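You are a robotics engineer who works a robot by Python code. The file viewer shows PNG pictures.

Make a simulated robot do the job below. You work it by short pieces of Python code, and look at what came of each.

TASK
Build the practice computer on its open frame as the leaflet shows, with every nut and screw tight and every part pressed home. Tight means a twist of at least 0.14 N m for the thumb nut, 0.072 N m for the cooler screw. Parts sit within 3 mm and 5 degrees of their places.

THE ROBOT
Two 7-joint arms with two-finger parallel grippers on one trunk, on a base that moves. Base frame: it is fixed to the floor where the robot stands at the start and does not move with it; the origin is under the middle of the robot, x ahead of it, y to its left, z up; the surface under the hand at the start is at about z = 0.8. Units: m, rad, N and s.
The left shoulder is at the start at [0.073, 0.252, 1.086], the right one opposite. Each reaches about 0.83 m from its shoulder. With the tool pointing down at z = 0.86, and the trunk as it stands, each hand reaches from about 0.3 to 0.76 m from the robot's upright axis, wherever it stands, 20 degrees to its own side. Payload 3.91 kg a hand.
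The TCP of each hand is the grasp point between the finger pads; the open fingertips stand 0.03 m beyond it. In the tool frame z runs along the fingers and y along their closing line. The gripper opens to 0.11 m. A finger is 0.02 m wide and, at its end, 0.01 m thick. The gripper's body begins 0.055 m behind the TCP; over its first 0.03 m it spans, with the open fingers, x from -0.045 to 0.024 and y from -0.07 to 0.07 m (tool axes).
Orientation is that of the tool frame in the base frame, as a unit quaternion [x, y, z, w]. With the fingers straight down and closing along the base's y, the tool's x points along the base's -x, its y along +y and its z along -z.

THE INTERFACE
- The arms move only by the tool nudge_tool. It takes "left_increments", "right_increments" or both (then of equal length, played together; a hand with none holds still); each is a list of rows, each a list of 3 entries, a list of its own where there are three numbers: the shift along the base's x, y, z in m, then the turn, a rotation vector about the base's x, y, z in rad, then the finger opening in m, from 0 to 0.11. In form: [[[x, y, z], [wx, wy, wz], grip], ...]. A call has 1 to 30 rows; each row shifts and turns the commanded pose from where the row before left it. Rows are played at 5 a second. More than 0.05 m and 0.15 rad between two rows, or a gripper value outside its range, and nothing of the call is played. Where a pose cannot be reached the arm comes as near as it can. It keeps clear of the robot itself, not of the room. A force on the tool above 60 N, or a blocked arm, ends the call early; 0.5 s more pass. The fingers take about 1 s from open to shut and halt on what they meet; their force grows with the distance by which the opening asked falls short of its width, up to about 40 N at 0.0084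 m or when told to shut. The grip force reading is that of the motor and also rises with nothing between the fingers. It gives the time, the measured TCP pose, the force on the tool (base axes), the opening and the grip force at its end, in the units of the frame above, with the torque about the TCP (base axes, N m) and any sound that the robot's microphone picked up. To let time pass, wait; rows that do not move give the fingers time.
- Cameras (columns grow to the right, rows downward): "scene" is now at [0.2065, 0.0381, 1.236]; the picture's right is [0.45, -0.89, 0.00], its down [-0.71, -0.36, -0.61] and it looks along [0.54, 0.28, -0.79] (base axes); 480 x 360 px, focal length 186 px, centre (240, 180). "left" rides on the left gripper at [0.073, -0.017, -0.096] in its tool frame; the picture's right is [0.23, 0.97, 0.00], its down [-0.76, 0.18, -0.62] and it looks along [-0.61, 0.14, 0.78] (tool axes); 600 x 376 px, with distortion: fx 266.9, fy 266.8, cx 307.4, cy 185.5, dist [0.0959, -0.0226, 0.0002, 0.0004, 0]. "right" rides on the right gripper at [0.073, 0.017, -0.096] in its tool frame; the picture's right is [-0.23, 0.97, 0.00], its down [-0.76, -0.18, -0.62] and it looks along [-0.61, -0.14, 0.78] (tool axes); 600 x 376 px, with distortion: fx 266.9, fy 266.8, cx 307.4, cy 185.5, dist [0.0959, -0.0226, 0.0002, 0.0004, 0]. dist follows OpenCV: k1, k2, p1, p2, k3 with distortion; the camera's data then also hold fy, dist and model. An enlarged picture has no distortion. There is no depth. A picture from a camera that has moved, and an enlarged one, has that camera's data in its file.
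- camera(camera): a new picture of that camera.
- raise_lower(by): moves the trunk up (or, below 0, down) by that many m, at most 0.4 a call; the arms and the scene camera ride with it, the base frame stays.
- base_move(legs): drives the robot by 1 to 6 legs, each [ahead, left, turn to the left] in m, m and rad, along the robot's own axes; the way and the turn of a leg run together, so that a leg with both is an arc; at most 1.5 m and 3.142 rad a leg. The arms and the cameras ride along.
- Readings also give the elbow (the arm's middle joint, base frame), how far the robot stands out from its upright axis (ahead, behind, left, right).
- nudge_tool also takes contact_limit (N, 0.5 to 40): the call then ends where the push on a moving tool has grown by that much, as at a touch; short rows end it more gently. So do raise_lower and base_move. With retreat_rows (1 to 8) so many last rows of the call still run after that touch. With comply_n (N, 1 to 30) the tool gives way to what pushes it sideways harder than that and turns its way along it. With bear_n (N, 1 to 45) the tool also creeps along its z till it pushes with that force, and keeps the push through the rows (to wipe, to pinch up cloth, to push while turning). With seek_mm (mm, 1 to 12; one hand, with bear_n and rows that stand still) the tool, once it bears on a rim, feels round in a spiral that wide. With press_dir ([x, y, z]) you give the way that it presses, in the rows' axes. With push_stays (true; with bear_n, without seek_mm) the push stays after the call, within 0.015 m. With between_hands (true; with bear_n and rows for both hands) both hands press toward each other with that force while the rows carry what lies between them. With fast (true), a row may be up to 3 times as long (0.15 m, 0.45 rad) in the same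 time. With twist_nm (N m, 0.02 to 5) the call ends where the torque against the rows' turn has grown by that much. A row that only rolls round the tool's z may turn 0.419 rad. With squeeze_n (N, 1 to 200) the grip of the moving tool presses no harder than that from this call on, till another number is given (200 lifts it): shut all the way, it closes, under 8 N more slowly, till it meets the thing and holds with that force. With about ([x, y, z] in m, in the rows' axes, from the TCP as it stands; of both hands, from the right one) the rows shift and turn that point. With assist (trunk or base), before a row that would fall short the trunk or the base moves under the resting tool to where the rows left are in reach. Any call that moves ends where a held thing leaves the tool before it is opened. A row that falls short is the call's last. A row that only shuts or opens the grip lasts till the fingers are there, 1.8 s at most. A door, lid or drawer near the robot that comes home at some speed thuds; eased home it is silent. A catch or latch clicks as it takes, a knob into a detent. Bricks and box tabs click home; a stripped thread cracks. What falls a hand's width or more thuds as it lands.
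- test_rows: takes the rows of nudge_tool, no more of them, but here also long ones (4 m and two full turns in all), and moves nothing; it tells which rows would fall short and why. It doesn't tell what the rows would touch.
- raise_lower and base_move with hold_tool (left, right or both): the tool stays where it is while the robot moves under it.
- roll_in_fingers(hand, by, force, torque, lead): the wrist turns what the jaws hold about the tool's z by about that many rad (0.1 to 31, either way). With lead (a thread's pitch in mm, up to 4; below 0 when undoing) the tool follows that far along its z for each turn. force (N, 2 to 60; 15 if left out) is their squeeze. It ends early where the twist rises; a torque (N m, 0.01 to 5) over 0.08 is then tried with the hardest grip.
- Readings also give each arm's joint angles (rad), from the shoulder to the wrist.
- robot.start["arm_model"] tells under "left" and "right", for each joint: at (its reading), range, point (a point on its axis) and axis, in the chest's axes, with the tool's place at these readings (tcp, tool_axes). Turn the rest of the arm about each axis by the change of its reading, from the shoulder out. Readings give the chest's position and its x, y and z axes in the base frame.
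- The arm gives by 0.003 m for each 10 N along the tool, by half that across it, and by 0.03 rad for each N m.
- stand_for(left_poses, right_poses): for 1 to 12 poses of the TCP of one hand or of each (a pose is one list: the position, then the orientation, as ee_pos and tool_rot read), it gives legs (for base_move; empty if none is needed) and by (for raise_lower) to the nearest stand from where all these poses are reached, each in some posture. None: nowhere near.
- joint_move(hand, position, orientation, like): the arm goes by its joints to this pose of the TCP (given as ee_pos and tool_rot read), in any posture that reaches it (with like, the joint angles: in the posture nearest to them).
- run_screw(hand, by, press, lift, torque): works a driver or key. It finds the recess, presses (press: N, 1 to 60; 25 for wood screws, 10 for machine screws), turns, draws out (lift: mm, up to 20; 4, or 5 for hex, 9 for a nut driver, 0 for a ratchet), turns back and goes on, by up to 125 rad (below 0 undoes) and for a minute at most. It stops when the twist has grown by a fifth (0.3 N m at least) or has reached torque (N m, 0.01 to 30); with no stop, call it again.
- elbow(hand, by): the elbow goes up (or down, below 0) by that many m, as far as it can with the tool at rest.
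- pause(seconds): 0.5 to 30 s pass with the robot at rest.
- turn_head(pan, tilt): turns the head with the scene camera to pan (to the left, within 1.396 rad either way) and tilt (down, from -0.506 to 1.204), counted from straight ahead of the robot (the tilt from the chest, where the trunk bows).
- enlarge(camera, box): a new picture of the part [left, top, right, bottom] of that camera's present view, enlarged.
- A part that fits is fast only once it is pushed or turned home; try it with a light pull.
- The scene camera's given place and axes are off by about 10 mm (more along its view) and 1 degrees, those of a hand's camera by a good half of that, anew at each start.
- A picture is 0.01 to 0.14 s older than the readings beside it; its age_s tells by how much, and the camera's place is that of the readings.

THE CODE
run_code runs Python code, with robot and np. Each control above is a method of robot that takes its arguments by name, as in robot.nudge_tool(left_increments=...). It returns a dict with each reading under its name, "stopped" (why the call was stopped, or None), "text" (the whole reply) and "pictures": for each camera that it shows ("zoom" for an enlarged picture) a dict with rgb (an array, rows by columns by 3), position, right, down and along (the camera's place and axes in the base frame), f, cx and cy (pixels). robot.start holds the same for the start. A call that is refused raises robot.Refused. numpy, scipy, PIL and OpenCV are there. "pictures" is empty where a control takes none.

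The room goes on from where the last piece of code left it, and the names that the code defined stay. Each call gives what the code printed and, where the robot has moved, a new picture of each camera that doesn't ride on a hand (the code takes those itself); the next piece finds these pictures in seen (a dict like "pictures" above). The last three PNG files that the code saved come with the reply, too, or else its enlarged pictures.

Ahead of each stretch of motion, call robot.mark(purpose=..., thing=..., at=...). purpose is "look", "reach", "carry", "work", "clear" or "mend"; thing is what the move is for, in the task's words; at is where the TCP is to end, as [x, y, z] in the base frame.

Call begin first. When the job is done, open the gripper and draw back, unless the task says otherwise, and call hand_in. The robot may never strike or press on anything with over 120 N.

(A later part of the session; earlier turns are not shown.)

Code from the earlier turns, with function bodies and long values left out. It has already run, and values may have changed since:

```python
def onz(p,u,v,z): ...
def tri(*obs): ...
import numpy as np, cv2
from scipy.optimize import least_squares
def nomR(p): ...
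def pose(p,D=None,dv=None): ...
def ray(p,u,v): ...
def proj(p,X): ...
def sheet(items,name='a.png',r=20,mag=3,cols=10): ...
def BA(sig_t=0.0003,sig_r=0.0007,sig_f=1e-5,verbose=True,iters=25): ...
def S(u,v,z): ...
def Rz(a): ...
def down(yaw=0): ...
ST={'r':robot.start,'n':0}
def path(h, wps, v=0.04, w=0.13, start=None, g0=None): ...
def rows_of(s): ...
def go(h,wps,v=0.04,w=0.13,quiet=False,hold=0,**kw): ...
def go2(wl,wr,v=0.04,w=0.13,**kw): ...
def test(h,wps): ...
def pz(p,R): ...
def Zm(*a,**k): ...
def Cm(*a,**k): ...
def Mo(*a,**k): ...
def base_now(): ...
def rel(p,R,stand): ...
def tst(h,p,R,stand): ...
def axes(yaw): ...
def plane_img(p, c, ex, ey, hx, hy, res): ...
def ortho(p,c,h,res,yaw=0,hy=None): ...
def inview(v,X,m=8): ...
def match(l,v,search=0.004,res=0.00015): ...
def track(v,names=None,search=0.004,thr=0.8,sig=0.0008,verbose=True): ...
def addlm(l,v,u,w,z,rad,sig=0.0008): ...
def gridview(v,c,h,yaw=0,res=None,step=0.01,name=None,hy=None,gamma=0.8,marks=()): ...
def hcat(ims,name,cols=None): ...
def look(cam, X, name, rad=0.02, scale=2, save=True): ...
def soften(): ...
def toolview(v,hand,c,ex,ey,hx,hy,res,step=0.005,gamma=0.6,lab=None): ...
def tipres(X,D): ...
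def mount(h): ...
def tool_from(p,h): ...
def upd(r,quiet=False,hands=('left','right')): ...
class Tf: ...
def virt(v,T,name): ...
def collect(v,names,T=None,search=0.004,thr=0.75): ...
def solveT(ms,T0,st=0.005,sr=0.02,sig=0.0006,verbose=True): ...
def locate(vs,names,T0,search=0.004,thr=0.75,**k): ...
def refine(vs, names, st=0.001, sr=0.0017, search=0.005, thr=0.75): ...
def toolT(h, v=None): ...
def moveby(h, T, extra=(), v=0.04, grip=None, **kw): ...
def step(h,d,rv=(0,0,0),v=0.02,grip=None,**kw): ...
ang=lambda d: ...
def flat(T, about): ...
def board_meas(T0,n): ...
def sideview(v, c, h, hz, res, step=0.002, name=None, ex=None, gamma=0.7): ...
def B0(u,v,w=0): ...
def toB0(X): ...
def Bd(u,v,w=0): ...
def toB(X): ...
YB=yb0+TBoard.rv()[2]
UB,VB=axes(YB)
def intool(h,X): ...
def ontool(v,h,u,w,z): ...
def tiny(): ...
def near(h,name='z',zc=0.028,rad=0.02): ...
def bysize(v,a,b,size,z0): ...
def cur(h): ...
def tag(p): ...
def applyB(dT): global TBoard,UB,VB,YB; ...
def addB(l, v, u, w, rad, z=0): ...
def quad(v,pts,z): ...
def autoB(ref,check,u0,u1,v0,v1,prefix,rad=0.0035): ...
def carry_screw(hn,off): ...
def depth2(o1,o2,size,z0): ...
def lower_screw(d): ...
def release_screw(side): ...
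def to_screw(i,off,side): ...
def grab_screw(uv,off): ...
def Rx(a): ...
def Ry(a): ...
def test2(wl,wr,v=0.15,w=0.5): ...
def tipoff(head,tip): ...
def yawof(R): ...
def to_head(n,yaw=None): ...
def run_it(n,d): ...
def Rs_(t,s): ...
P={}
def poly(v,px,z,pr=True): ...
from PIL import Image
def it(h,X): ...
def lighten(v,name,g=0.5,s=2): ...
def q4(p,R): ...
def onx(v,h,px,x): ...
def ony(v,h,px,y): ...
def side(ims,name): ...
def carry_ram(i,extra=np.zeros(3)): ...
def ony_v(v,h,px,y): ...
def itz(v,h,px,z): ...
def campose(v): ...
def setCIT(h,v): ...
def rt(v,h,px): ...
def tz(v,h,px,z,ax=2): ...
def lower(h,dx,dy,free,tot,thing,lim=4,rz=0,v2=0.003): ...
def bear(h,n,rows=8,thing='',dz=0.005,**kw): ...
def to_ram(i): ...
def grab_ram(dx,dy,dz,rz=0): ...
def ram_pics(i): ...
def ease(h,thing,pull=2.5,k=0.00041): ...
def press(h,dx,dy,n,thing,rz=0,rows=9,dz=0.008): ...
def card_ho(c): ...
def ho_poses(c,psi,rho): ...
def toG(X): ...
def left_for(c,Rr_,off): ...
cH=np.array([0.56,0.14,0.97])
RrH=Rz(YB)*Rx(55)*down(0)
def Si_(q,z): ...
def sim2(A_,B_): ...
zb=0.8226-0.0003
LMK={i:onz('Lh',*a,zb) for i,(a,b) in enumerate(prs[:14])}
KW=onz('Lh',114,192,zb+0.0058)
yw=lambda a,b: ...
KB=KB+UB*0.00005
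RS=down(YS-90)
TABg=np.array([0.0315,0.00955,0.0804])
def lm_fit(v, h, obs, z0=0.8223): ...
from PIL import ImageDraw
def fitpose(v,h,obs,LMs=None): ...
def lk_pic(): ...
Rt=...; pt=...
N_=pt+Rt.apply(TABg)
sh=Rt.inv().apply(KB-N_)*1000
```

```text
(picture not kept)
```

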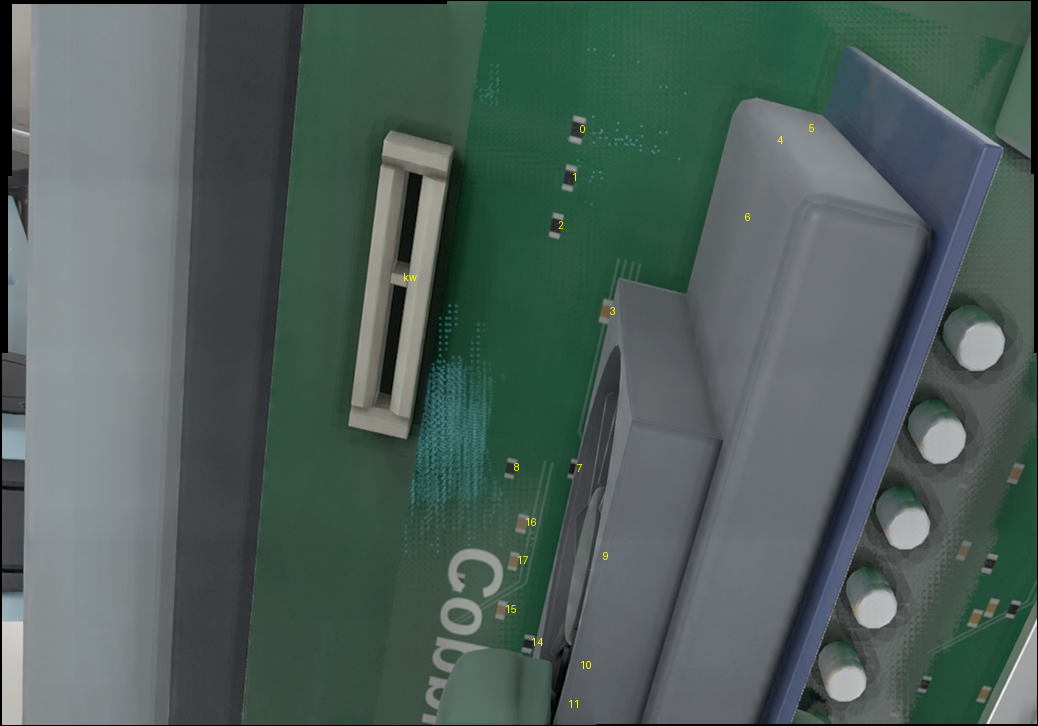

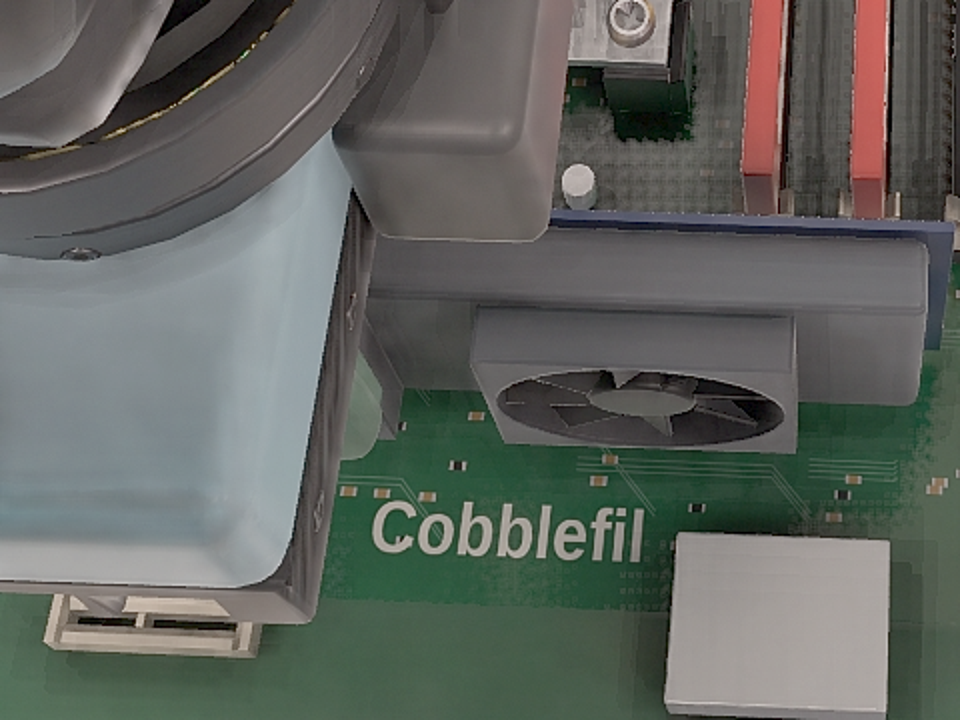

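```python
held=ease('left','graphics card',pull=5,k=0.00032)
near('right','z',0.055,0.05); lighten('z','z',0.6)
```

```text
t=961.1 stopped=None
 left p=[0.4004 0.3179 0.9059] rv=[  0.16  -0.19 -79.32] w=0.0201 ff=39.9 F=[ 3.4 -2.6 -2.6] M=[-0.02 -0.04 -0.06]
 >> left_mean force: [3.68, -2.85, -2.79] | right_mean force: [-0.32, -0.21, 0.08]
 err [-0.1 -0.3 -9.1] [-0.03  0.01  0.01]
moved [-0.  0. -0.]
at 961 s; pictures: scene, z.png
```

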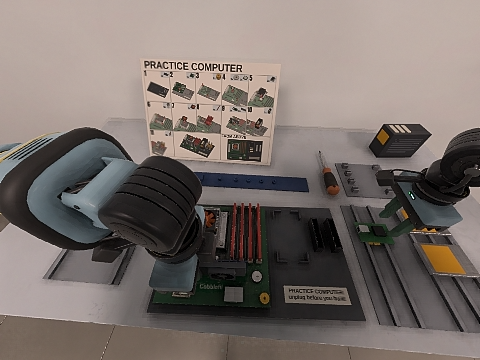

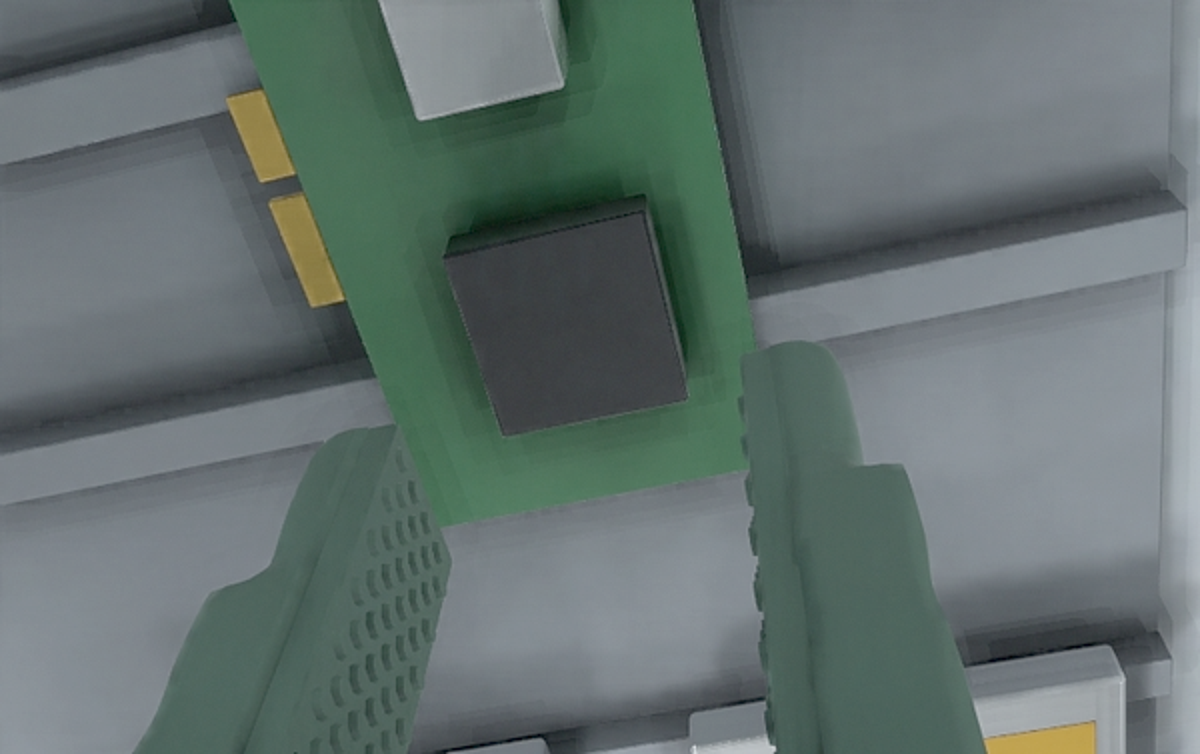

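```python
for z in (61.5,62.5,63.5):
    print(z,'chip',[tz('z','right',q,z-6) for q in [(444,258),(643,211),(687,399),(504,436)]])
    print('   pcb',[tz('z','right',q,z) for q in [(231,3),(399,425),(693,3),(755,345),(443,527),(747,469)]],'tab',[tz('z','right',q,z) for q in [(228,97),(260,182),(269,200),(310,307)]],'chipbot',[tz('z','right',q,z) for q in [(451,238),(645,195)]])
```

```text
61.5 chip [array([ 18.33, -14.94,  55.5 ]), array([18.75, 10.42, 55.5 ]), array([-6.84, 10.44, 55.5 ]), array([ -6.97, -14.97,  55.5 ])]
   pcb [array([ 49.75, -30.61,  61.5 ]), array([ -5.2 , -30.42,  61.5 ]), array([38.56, 20.78, 61.5 ]), array([-4.  , 20.43, 61.5 ]), array([-22.63, -29.87,  61.5 ]), array([-22.54,  15.99,  61.5 ])] tab [array([ 40.4 , -35.27,  61.5 ]), array([ 30.3 , -35.65,  61.5 ]), array([ 27.99, -35.46,  61.5 ]), array([ 13.75, -35.89,  61.5 ])] chipbot [array([ 18.58, -14.81,  61.5 ]), array([18.61, 10.52, 61.5 ])]
62.5 chip [array([ 17.99, -15.2 ,  56.5 ]), array([18.41, 10.32, 56.5 ]), array([-7.35, 10.35, 56.5 ]), array([ -7.47, -15.23,  56.5 ])]
   pcb [array([ 49.62, -30.96,  62.5 ]), array([ -5.67, -30.77,  62.5 ]), array([38.36, 20.75, 62.5 ]), array([-4.46, 20.4 , 62.5 ]), array([-23.21, -30.21,  62.5 ]), array([-23.12,  15.93,  62.5 ])] tab [array([ 40.21, -35.65,  62.5 ]), array([ 30.04, -36.03,  62.5 ]), array([ 27.72, -35.84,  62.5 ]), array([ 13.39, -36.27,  62.5 ])] chipbot [array([ 18.25, -15.06,  62.5 ]), array([18.28, 10.43, 62.5 ])]
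63.5 chip [array([ 17.65, -15.47,  57.5 ]), array([18.07, 10.22, 57.5 ]), array([-7.85, 10.25, 57.5 ]), array([ -7.98, -15.5 ,  57.5 ])]
   pcb [array([ 49.49, -31.31,  63.5 ]), array([ -6.15, -31.12,  63.5 ]), array([38.16, 20.72, 63.5 ]), array([-4.93, 20.37, 63.5 ]), array([-23.8 , -30.56,  63.5 ]), array([-23.7 ,  15.87,  63.5 ])] tab [array([ 40.02, -36.03,  63.5 ]), array([ 29.79, -36.41,  63.5 ]), array([ 27.46, -36.22,  63.5 ]), array([ 13.04, -36.66,  63.5 ])] chipbot [array([ 17.92, -15.31,  63.5 ]), array([17.96, 10.34, 63.5 ])]
at 961 s; pictures: none, as the robot has not moved
```

```python
pl,Rl=cur('left')
robot.mark(purpose='clear',thing='graphics card',at=(pl+[0,0,0.05]).tolist())
go('left',[(pl+[-0.0004,0.0003,-0.0005],None,0.034,0.0004),(pl+[-0.0004,0.0003,0.035],None,0.034,0.012),(pl+[0.02,0.02,0.08],down(-60),0.025)])
pr,Rr=cur('right'); d_=Rr.apply([0.001,-0.0024,0])
robot.mark(purpose='reach',thing='network card',at=(pr+d_-[0,0,0.029]).tolist())
go('right',[(pr+d_-[0,0,0.012],down(-81.8),0.036,0.006),(pr+d_-[0,0,0.0292],None,0.033,0.004)],contact_limit=3)
near('right','z',0.03,0.045); lighten('z','z',0.6)
look('scene',Bd(40,110,20),'zs',0.09,save=False); lighten('zs','b',0.6)
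```

```text
t=963.8 stopped=None
 left p=[0.4162 0.3413 0.9862] rv=[  0.22   0.08 -60.11] w=0.0247 ff=0.0 F=[ 0.1 -0.3  0. ] M=[-0.01  0.01  0.06]
 err [-4.1  3.4  0.3] [ 0.22 -0.04 -0.11]
t=966.2 stopped=None
 right p=[ 0.5944 -0.0838  0.8442] rv=[ -0.12   0.17 -81.7 ] w=0.0328 ff=0.0 F=[0.1 0.3 0.5] M=[-0.01  0.   -0.01]
 err [0.5 0.3 0.3] [0.02 0.19 0.1 ]
at 966 s; pictures: scene, z.png, b.png
```

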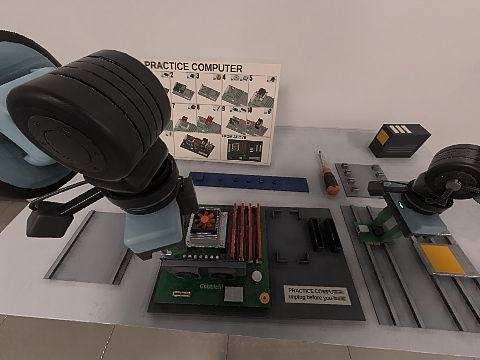

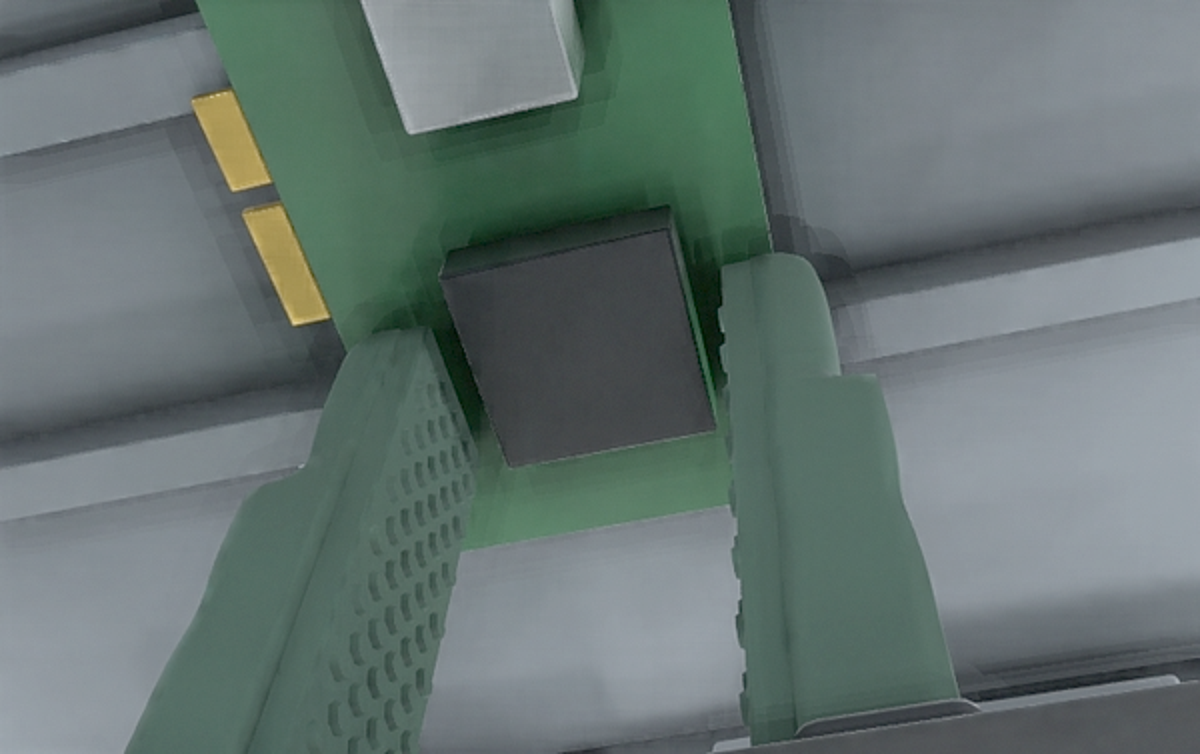

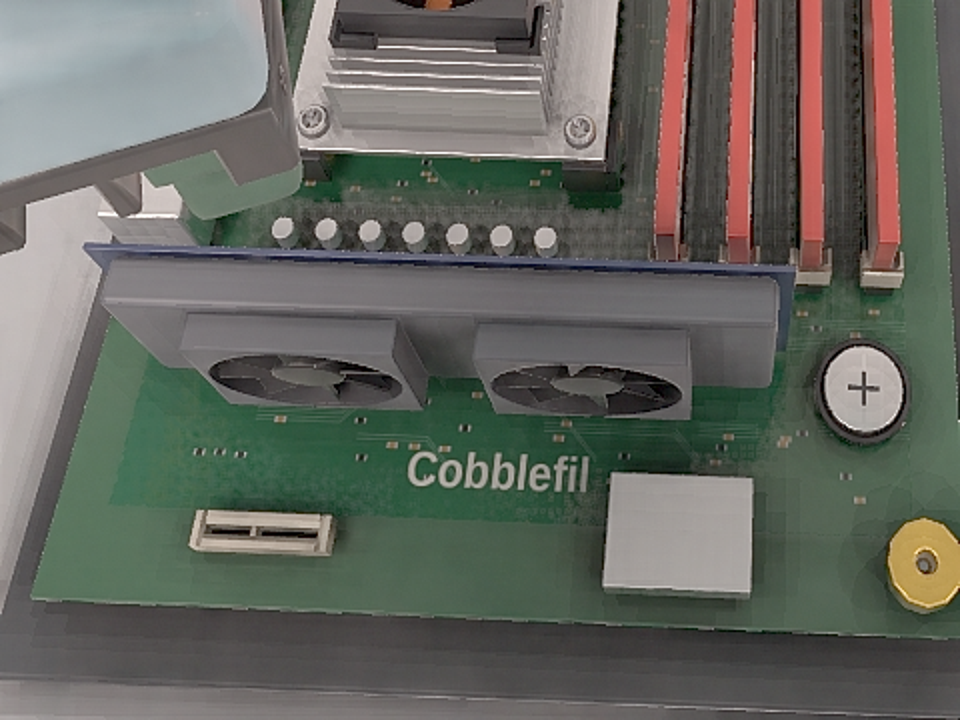

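```python
for z in (27,28): 
    Q=[tz('z','right',q,z) for q in [(440,277),(667,228),(715,430),(510,468)]]; print(z,Q,Q[1][1]-Q[0][1],Q[1][0]-Q[2][0])
step('right',[0,0,0],grip=0.0,squeeze_n=25)
pr,Rr=cur('right')
if 0.021<ST['r']['right_width']<0.027:
    robot.mark(purpose='carry',thing='network card',at=(pr+[0,0,0.04]).tolist())
    go('right',[(pr+[0,0,0.008],None,None,0.004),(pr+[0,0,0.04],None,None,0.012)])
near('right','z',0.03,0.05); lighten('z','z',0.6)
```

```text
27 [array([ 16.76, -12.87,  27.  ]), array([17.  , 12.62, 27.  ]), array([-9.05, 12.66, 27.  ]), array([ -9.1 , -12.86,  27.  ])] 25.49 26.05
28 [array([ 16.33, -13.17,  28.  ]), array([16.57, 12.52, 28.  ]), array([-9.68, 12.56, 28.  ]), array([ -9.73, -13.16,  28.  ])] 25.689999999999998 26.25
t=966.7 stopped=None
 right p=[ 0.5944 -0.0839  0.8441] rv=[ -0.13   0.18 -81.7 ] w=0.0250 ff=15.9 F=[-0.6  0.9 -0.3] M=[0.02 0.   0.03]
 >> left_mean force: [-0.21, -0.17, 0.08] | right_mean force: [-0.21, 0.02, 0.04]
 err [-0.  -0.  -0.1] [ 0.    0.01 -0.  ]
t=968.1 stopped=None
 right p=[ 0.5941 -0.0833  0.885 ] rv=[  0.08   0.24 -81.73] w=0.0249 ff=23.0 F=[-0.2  0.9  0.2] M=[-0.02  0.    0.  ]
 err [-0.3  0.6  0.9] [ 0.18 -0.08 -0.03]
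at 968 s; pictures: scene, z.png
```

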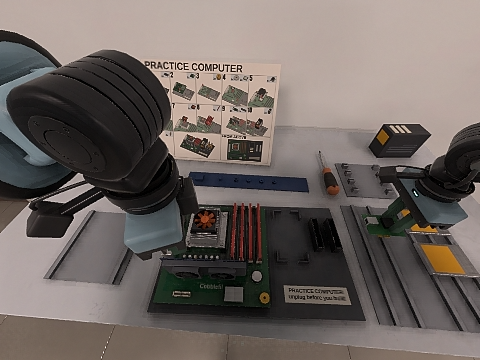

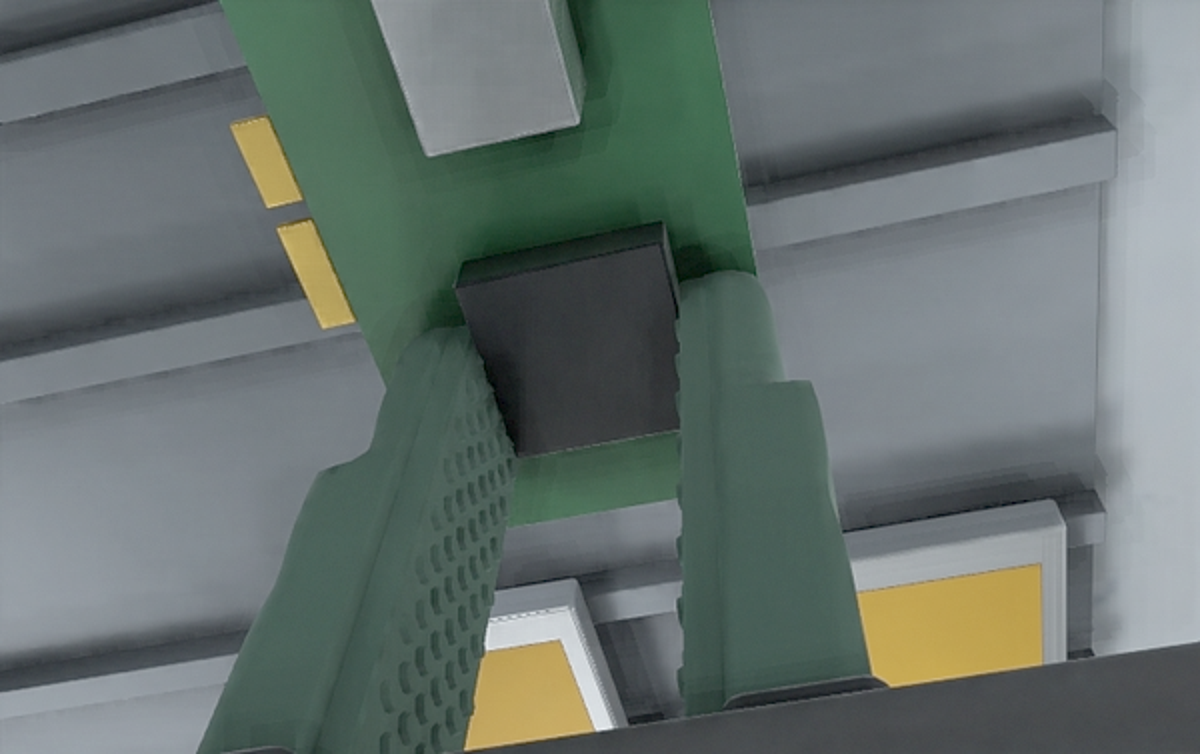

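```python
print([tz('z','right',q,33.5) for q in [(709,3),(755,270),(231,125),(268,209),(277,226),(322,329),(220,3),(385,388)]],[tz('z','right',q,27.5) for q in [(455,289),(661,242),(517,458)]],[tz('z','right',q,20.5) for q in [(427,157),(579,125)]])
gl,Rgl=left_for(cH,RrH,[28.8,23+21,34.3]); prel,_=left_for(cH,RrH,[28.8,23+21+35,34.3])
wr=[(np.array([0.59,-0.02,0.95]),Rz((YB-82)/2)*Rx(55*0.35)*down(0),None),(cH,RrH,None)]
wl=[(np.array([0.47,0.30,1.03]),Rz(-20)*Rx(-18)*down(0),0.022),(prel,Rgl,0.02)]
t=test2(wl+[(gl,Rgl,0.02)],wr+[(cH,RrH,None)]); print(t)
if t.startswith('every'):
    robot.mark(purpose='carry',thing='network card',at=cH.tolist())
    go2(wl,wr,v=0.035,w=0.12)
    look('left',gl+Rgl.apply([0.005,0,0.03]),'z',0.05,save=False); lighten('z','a',0.6)
    near('right','z2',0.03,0.06); lighten('z2','z2',0.6)
```

```text
[array([39.83, 22.95, 33.5 ]), array([ 7.98, 22.62, 33.5 ]), array([ 38.77, -33.8 ,  33.5 ]), array([ 28.47, -33.98,  33.5 ]), array([ 26.22, -33.84,  33.5 ]), array([ 11.85, -34.12,  33.5 ]), array([ 51.15, -29.03,  33.5 ]), array([  1.69, -29.35,  33.5 ])] [array([ 16.16, -13.38,  27.5 ]), array([16.71, 12.46, 27.5 ]), array([ -9.33, -13.41,  27.5 ])] [array([34.35, -9.08, 20.5 ]), array([34.16,  7.63, 20.5 ])]
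every row is in reach
t=972.0 stopped=None
 left p=[0.5199 0.2039 1.0161] rv=[-34.99  -3.17  10.61] w=0.0210 ff=0.1 F=[-0.3  0.   0.1] M=[-0.01 -0.01  0.04]
 right p=[0.5603 0.1403 0.9697] rv=[54.98  4.92  9.68] w=0.0249 ff=23.5 F=[ 0.3 -0.5 -0.4] M=[ 0.   -0.01  0.02]
 err left [ 1.6 -3.   1. ] [-0.12  0.15  0.33]
 err right [ 0.3  0.3 -0.3] [ 0.15 -0.09 -0.12]
at 972 s; pictures: scene, a.png, z2.png
```

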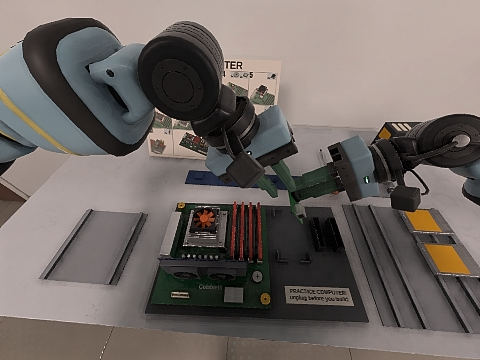

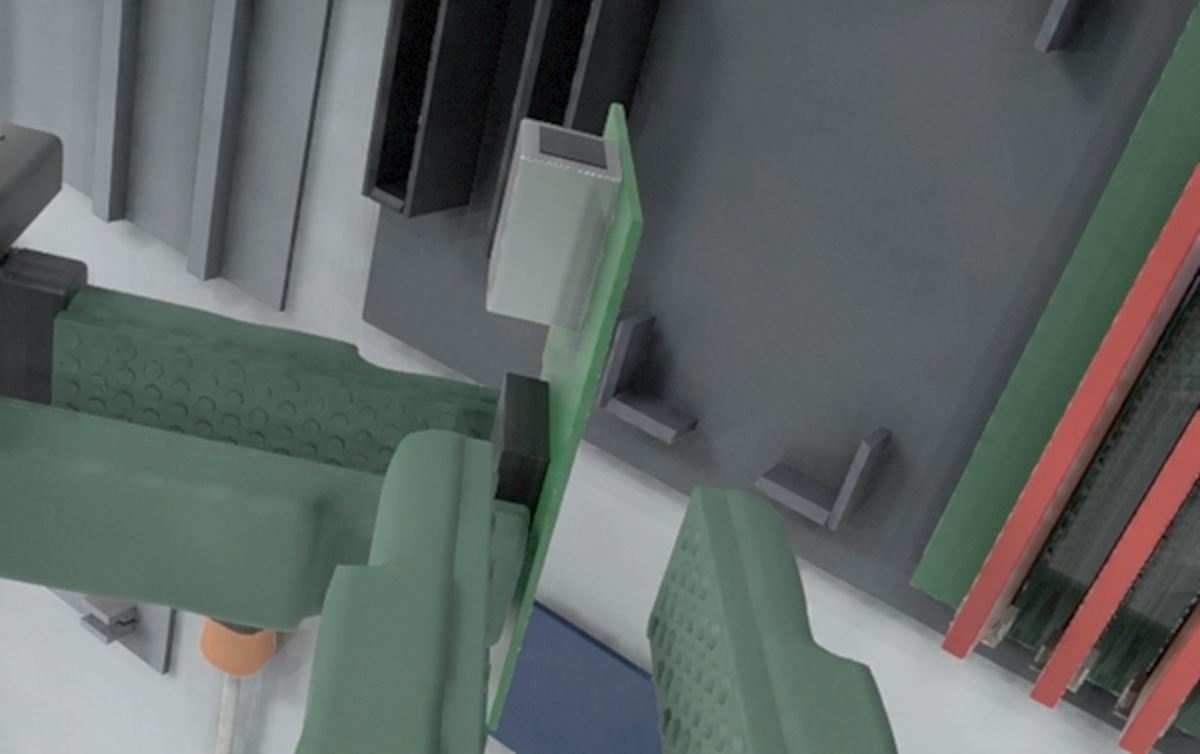

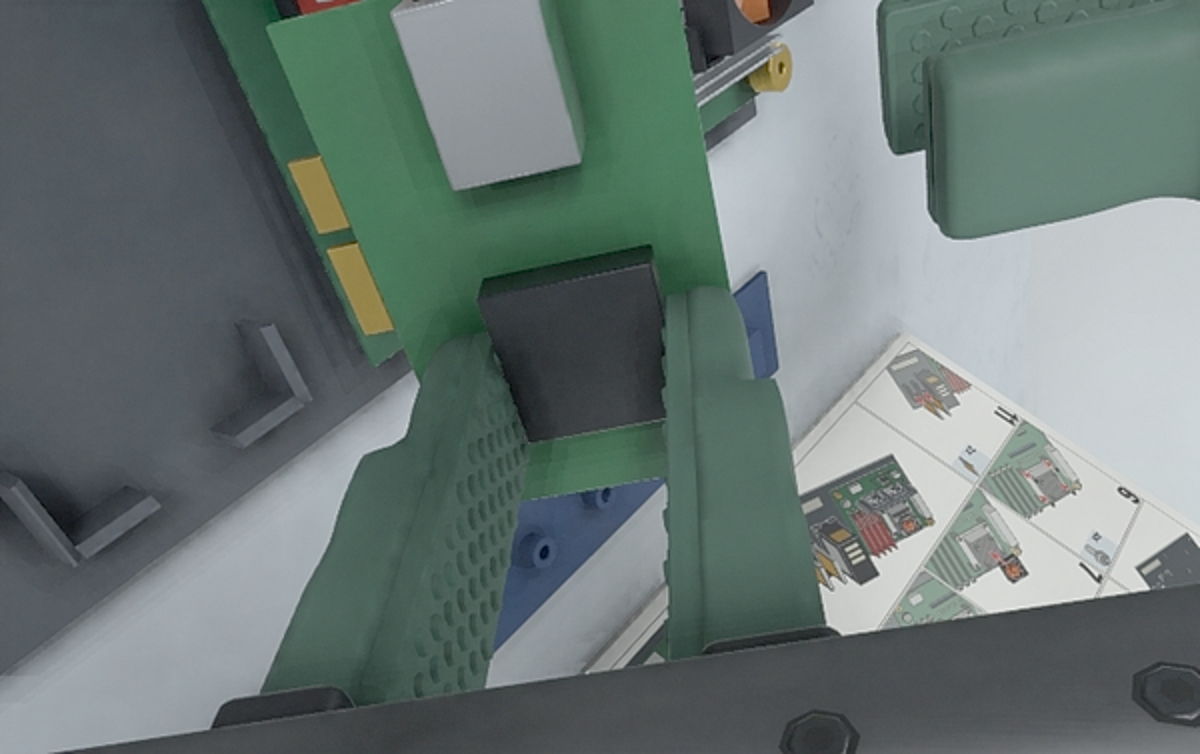

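```python
for z in (54,56,58):
    a_,b_=tz('z','left',(638,222),z),tz('z','left',(493,727),z); print(z,a_,b_,a_[0]-b_[0],'bottom',tz('z','left',(617,104),z+52))
Tr_=toolT('right'); print('pred',[it('left',Tr_(np.array(q)*1e-3)) for q in [(54.6,23,34.3),(-25.4,22.5,34.3),(54.6,-29,34.3)]])
print(tz('z2','right',(268,27),33.5),tz('z2','right',(520,502),33.5),tz('z2','right',(665,479),33.5),[tz('z2','right',q,33.5) for q in [(288,163),(318,235),(327,249),(365,335)]])
```

```text
54 [28.76  0.84 54.  ] [-48.49   0.16  54.  ] 77.25 bottom [ 28.29   1.21 106.  ]
56 [28.13  1.15 56.  ] [-50.15   0.46  56.  ] 78.28 bottom [ 27.82   1.45 108.  ]
58 [27.5   1.45 58.  ] [-51.8    0.76  58.  ] 79.3 bottom [ 27.35   1.68 110.  ]
pred [array([26.46,  3.99, 55.02]), array([-53.54,   3.24,  55.56]), array([ 26.48,   4.19, 107.02])]
[ 55.31 -28.7   33.5 ] [-24.91 -20.65  33.5 ] [-25.42   5.65  33.5 ] [array([ 39.  , -33.96,  33.5 ]), array([ 28.52, -34.39,  33.5 ]), array([ 26.26, -34.03,  33.5 ]), array([ 11.93, -34.25,  33.5 ])]
at 972 s; pictures: none, as the robot has not moved
```

```python
pl,Rl=cur('left'); Rn=Rl*Rz(0.5); tg=pl+Rl.apply([0.0012,0.001,0.0358])
robot.mark(purpose='reach',thing='network card',at=tg.tolist())
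go('left',[(pl+Rl.apply([0.0012,0.001,0.018]),Rn,0.018,0.009),(tg,None,0.012,0.006)])
look('left',tg+Rl.apply([0.005,0,0.03]),'z',0.04,save=False); lighten('z','a',0.6)
near('right','z2',0.03,0.06); lighten('z2','z2',0.6)
```

```text
t=973.9 stopped=None
 left p=[0.5238 0.1857 0.9839] rv=[-34.98  -3.4    9.98] w=0.0122 ff=0.0 F=[ 0.3 -0.1  1. ] M=[ 0.01 -0.01  0.  ]
 err [ 1.5  1.4 -2.3] [ 0.   -0.11 -0.11]
at 974 s; pictures: scene, a.png, z2.png
```

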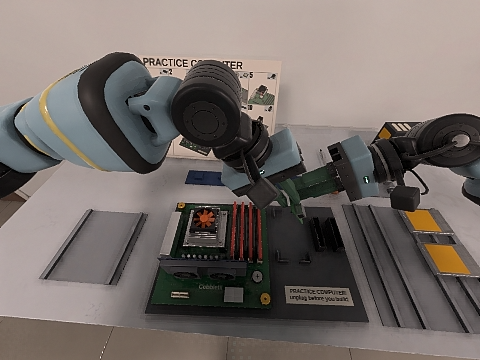

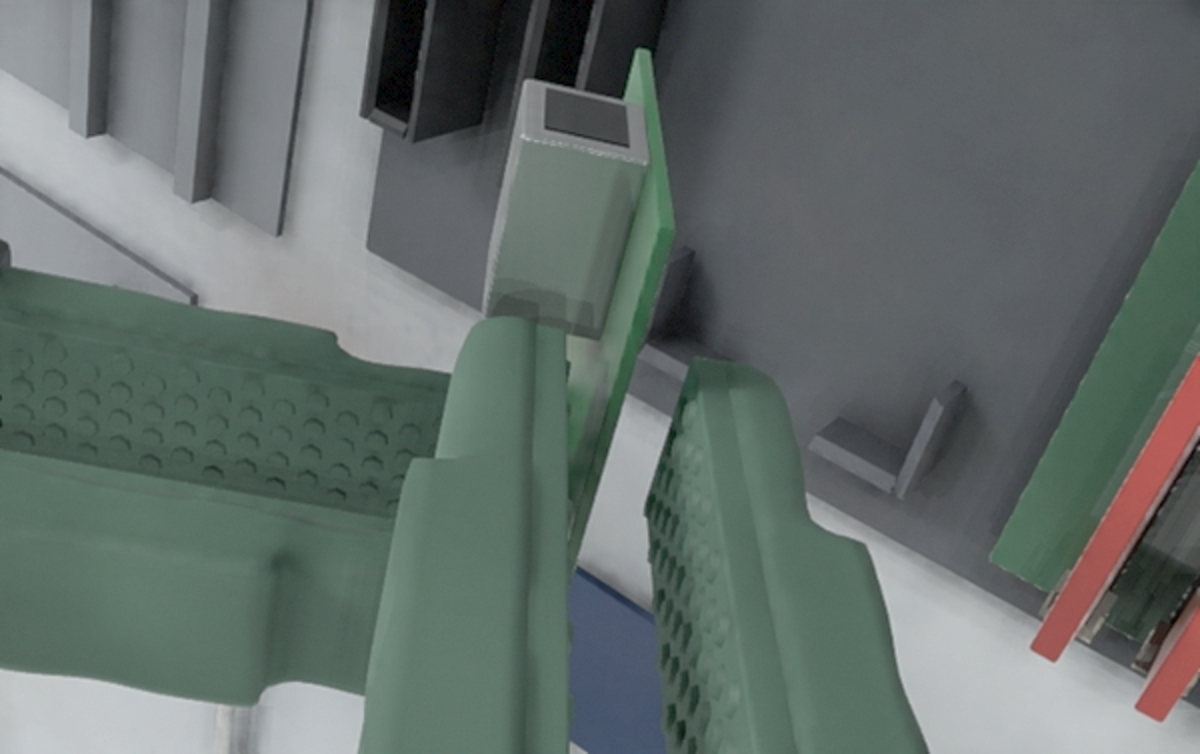

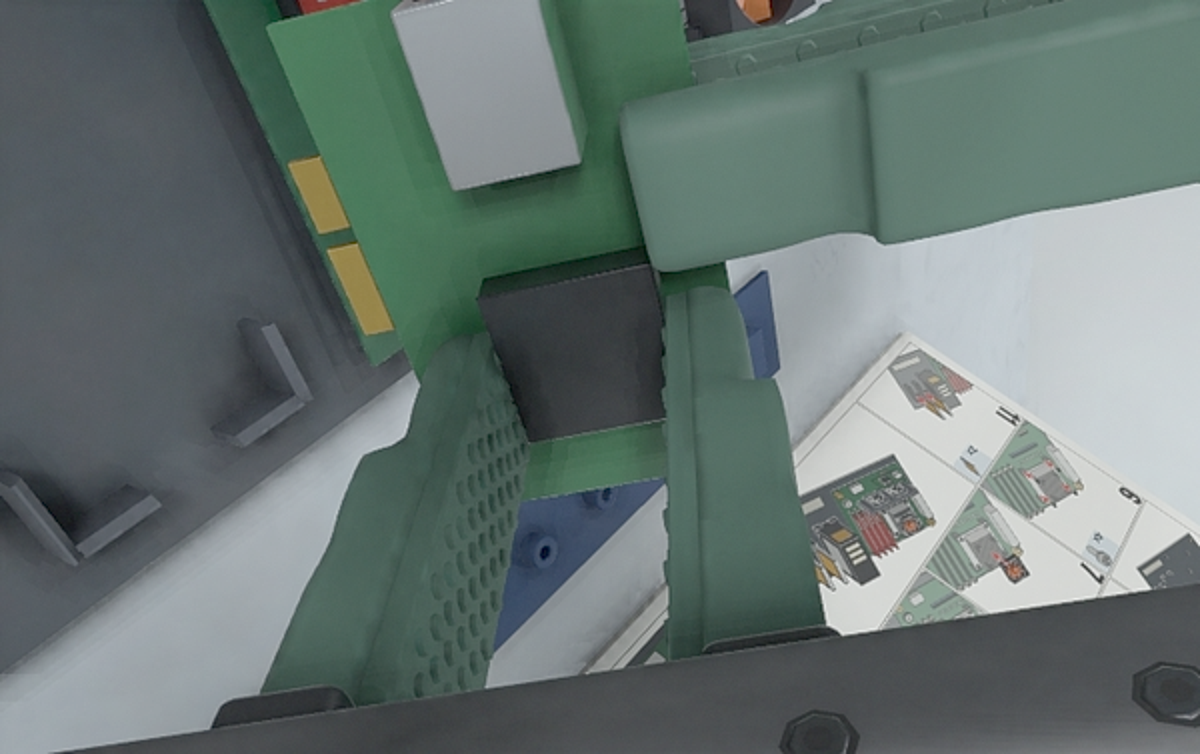

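```python
for z in (20,22):
    print(z,tz('z','left',(667,230),z),tz('z','left',(574,560),z),'bottom',tz('z','left',(643,49),z+52),'port',tz('z','left',(523,134),z+15.3),tz('z','left',(648,163),z+15.3))
print([tz('z2','right',q,19) for q in [(662,270),(626,108),(790,240),(760,76)]],tz('z2','right',(620,122),27))
```

```text
20 [27.28 -1.57 20.  ] [-11.44  -1.18  20.  ] bottom [27.36 -1.38 72.  ] port [ 27.42 -15.33  35.3 ] [27.31 -2.59 35.3 ]
22 [26.45 -1.21 22.  ] [-12.94  -0.81  22.  ] bottom [26.78 -1.13 74.  ] port [ 26.69 -15.22  37.3 ] [26.58 -2.29 37.3 ]
[array([18.98, 14.67, 19.  ]), array([39.89, 14.8 , 19.  ]), array([19.48, 31.78, 19.  ]), array([40.03, 30.9 , 19.  ])] [36.3  12.91 27.  ]
at 974 s; pictures: none, as the robot has not moved
```

```python
pl,Rl=cur('left')
step('left',Rl.apply([0,-0.001,0.0004]),v=0.002)
step('left',[0,0,0],grip=0.0,squeeze_n=200); print(ST['r']['right_wrist_force'],ST['r']['right_moment'])
pl,Rl=cur('left')
look('left',pl+Rl.apply([0.005,0,0.03]),'z',0.04,save=False); lighten('z','a',0.6)
near('right','z2',0.03,0.06); lighten('z2','z2',0.6)
```

```text
t=974.1 stopped=None
 left p=[0.5239 0.1856 0.9839] rv=[-34.99  -3.41   9.99] w=0.0122 ff=0.1 F=[-0.8  0.4 -0.1] M=[0.03 0.   0.02]
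 err [-0.2  1.  -0.2] [-0.01 -0.    0.  ]
t=974.7 stopped=None
 left p=[0.5229 0.1848 0.9846] rv=[-34.95  -3.43   9.86] w=0.0003 ff=39.7 F=[-0.2 -0.7  1.2] M=[ 0.   -0.03  0.  ]
 >> left_mean force: [0.16, -0.36, 0.24] | right_mean force: [-0.67, 0.46, -0.6]
 err [-0.9 -0.8  0.7] [ 0.04 -0.06 -0.11]
[-1.1, 0.9, -1.1] [0.03, -0.03, -0.02]
at 975 s; pictures: scene, a.png, z2.png
```

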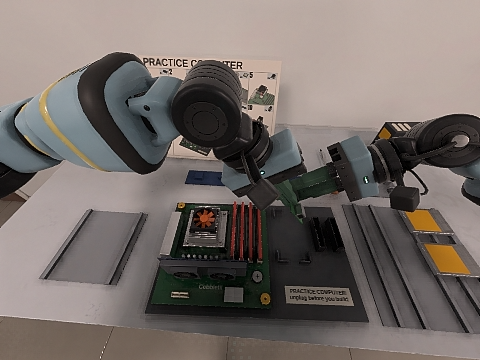

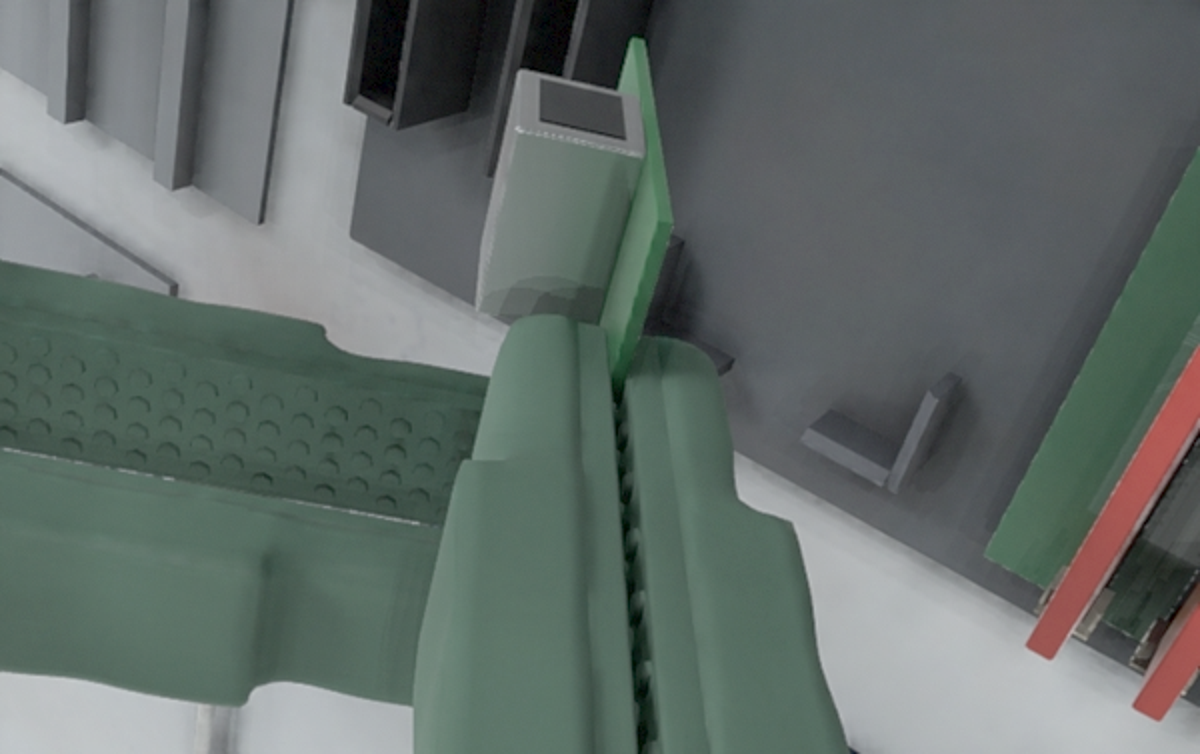

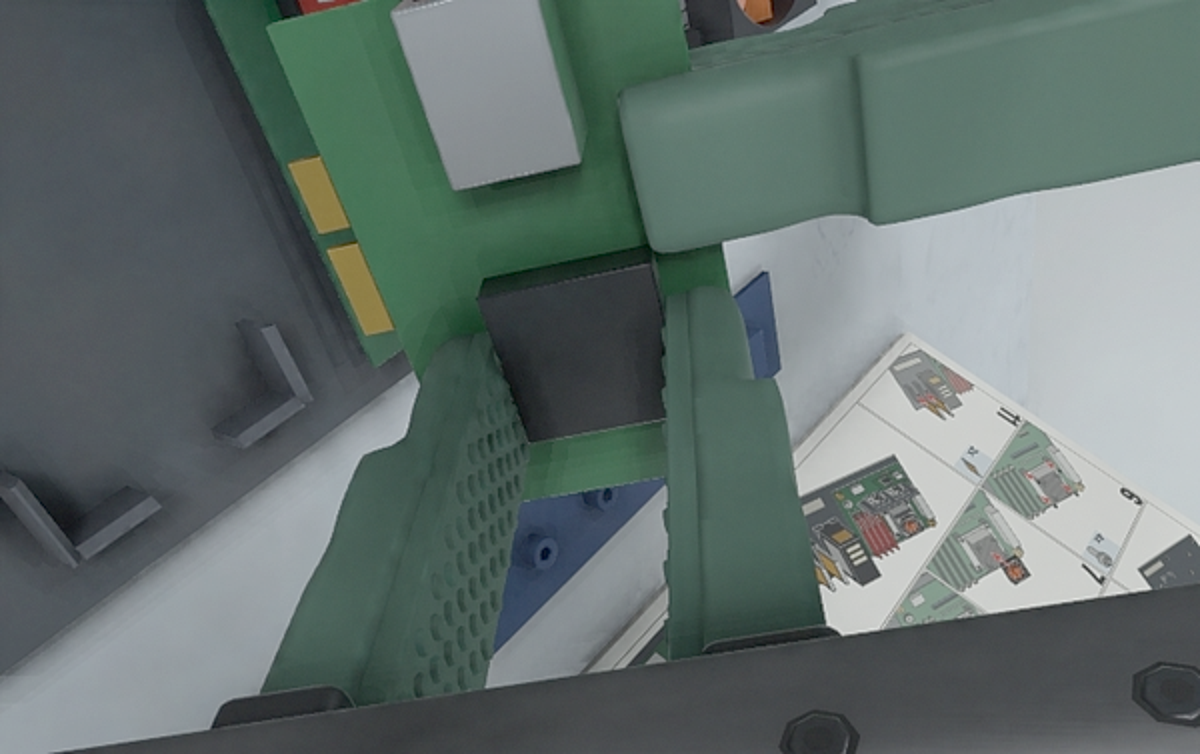

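```python
pr,Rr=cur('right'); pl,Rl=cur('left')
back=pr+Rr.apply([0,0,-0.04])
NT=np.array([-0.0008,0.0,0.078])   # notch at tab bottom, in the left tool
hovN=KW-RS.apply(NT); hovN[2]=0.8226+0.020+0.078
a1=np.r_[(hovN+0.03*UB-0.035*VB)[:2],1.0]
wl=[(pl+[-0.04,0.04,0.02],Rz(YB-20)*Rx(-20)*down(0),None),(a1,Rz(YB-78)*Rx(-2)*down(0),None),(np.r_[hovN[:2],0.98],RS,None,0.025),(hovN,RS,None,0.015)]
wr=[(back+[0.03,-0.05,0.01],Rz(-15)*Rx(35)*down(0),0.06),(np.array([0.68,-0.06,1.01]),down(-60),0.075),(np.array([0.70,-0.07,1.01]),down(-76),0.08),(np.array([0.70,-0.07,1.01]),down(-76),0.08)]
t=test2([(pl,Rl,None)]+wl+[(hovN-[0,0,0.019],RS,None)],[(back,Rr,0.04)]+wr+wr[-1:]); print(t)
robot.mark(purpose='clear',thing='network card',at=back.tolist())
go('right',[(pr+Rr.apply([0,0,-0.0002]),None,0.036,0.0001),(back,None,0.036,0.015)],squeeze_n=200)
pl,Rl=cur('left')
look('left',pl+Rl.apply([0.005,0,0.03]),'z',0.04,save=False); lighten('z','a',0.6)
look('right',pl+Rl.apply([0.0,0,0.05]),'z2',0.05,save=False); lighten('z2','b',0.6)
```

```text
every row is in reach
t=976.4 stopped=None
 right p=[0.5665 0.1085 0.9927] rv=[54.78  4.74  9.6 ] w=0.0362 ff=0.1 F=[ 0.1 -0.6  0.3] M=[ 0.03 -0.01 -0.02]
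 err [ 0.2  0.2 -0. ] [-0.02 -0.16 -0.18]
at 976 s; pictures: scene, a.png, b.png
```

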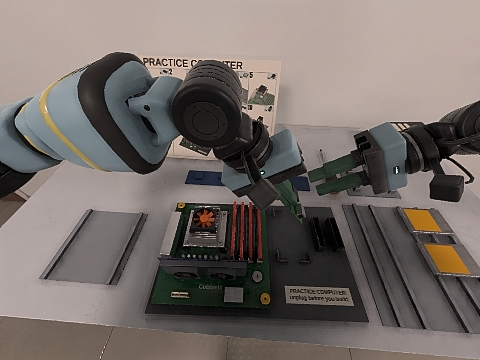

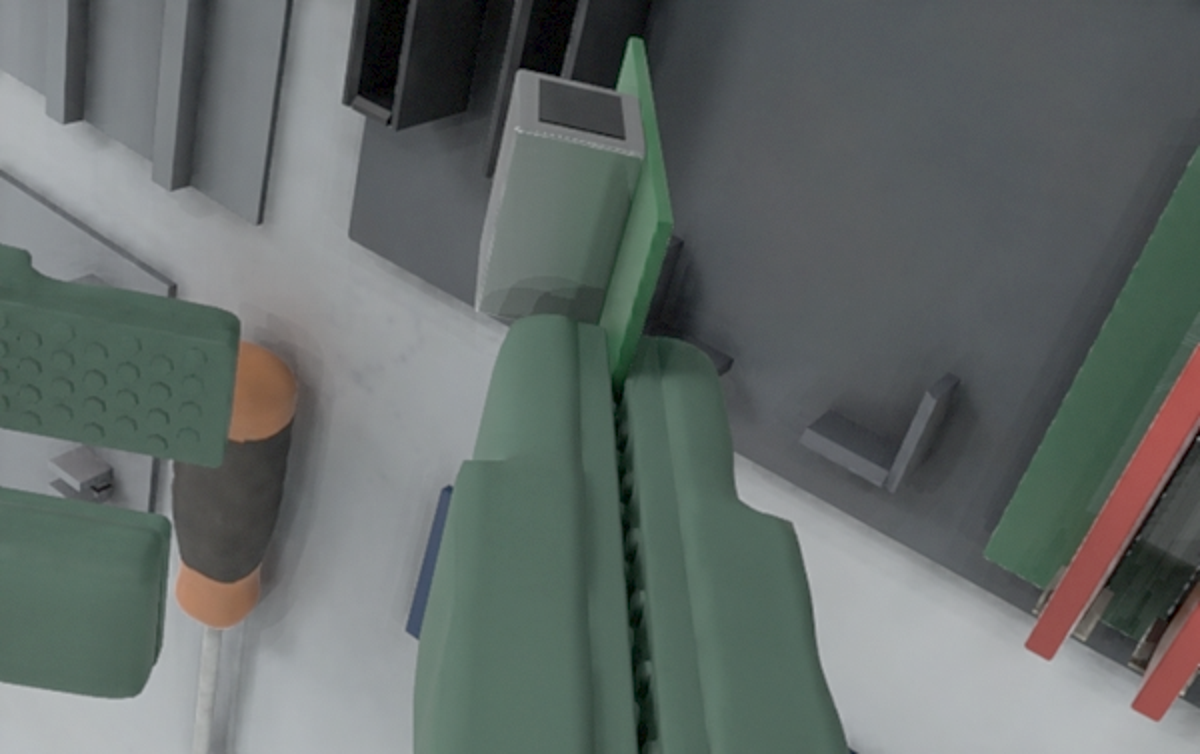

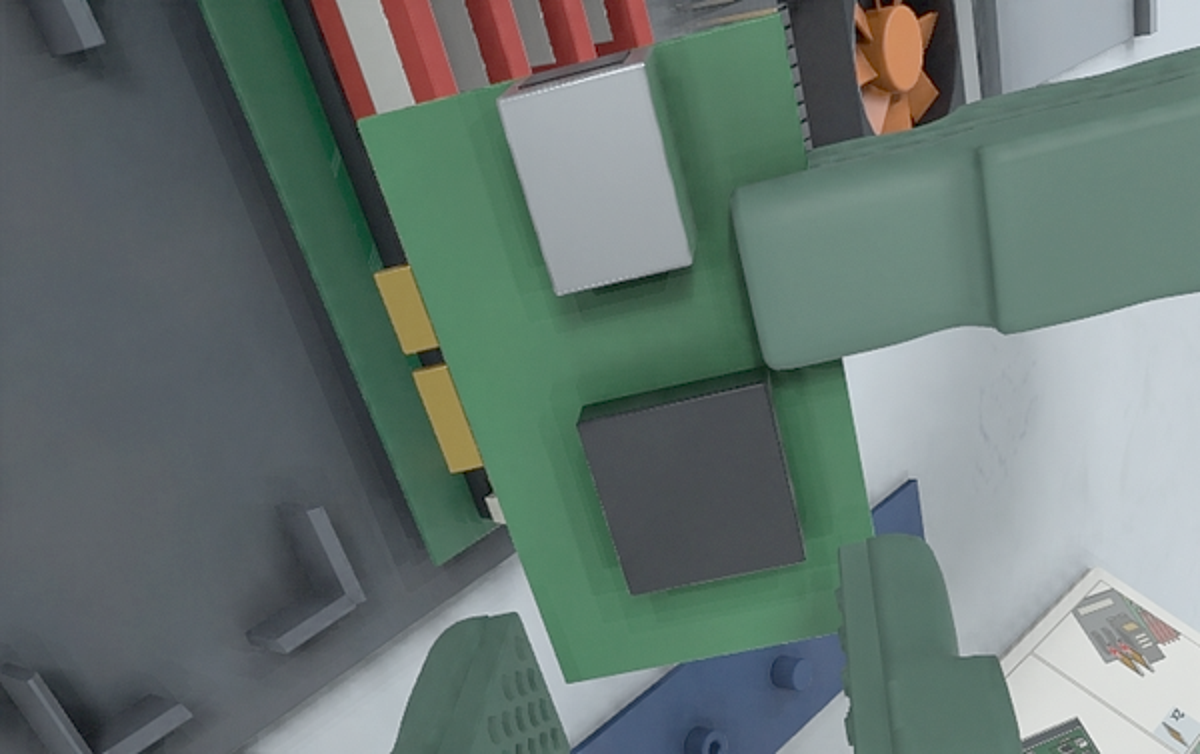

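```python
print([tz('z','left',q,0,1) for q in [(665,222),(636,39),(622,385)]],[tz('z','left',q,zz) for q,zz in [((665,222),22),((636,39),74),((622,385),22)]])
Tl_=toolT('left'); 
def onplane(v,px,o0,n):
    o,d=ray(v,*px); return o+d*((o0-o)@n)/(d@n)
n_=Rl.apply([0,1,0]); print([it('left',onplane('z2',q,pl-0.0008*n_,n_)) for q in [(358,121),(779,13),(566,682),(374,273),(405,354),(414,371),(451,473),(871,535)]])
```

```text
[array([26.02,  0.  , 21.91]), array([25.9 ,  0.  , 74.14]), array([10.25,  0.  , 19.  ])] [array([25.98,  0.02, 22.  ]), array([25.94, -0.02, 74.  ]), array([ 8.54,  0.58, 22.  ])]
[array([26.41, -0.8 , 70.21]), array([26.24, -0.8 , 19.18]), array([-52.4 ,  -0.8 ,  70.65]), array([10.22, -0.8 , 75.31]), array([-0.01, -0.8 , 75.44]), array([-2.34, -0.8 , 75.15]), array([-16.61,  -0.8 ,  75.59]), array([-38.27,  -0.8 ,  19.75])]
at 976 s; pictures: none, as the robot has not moved
```

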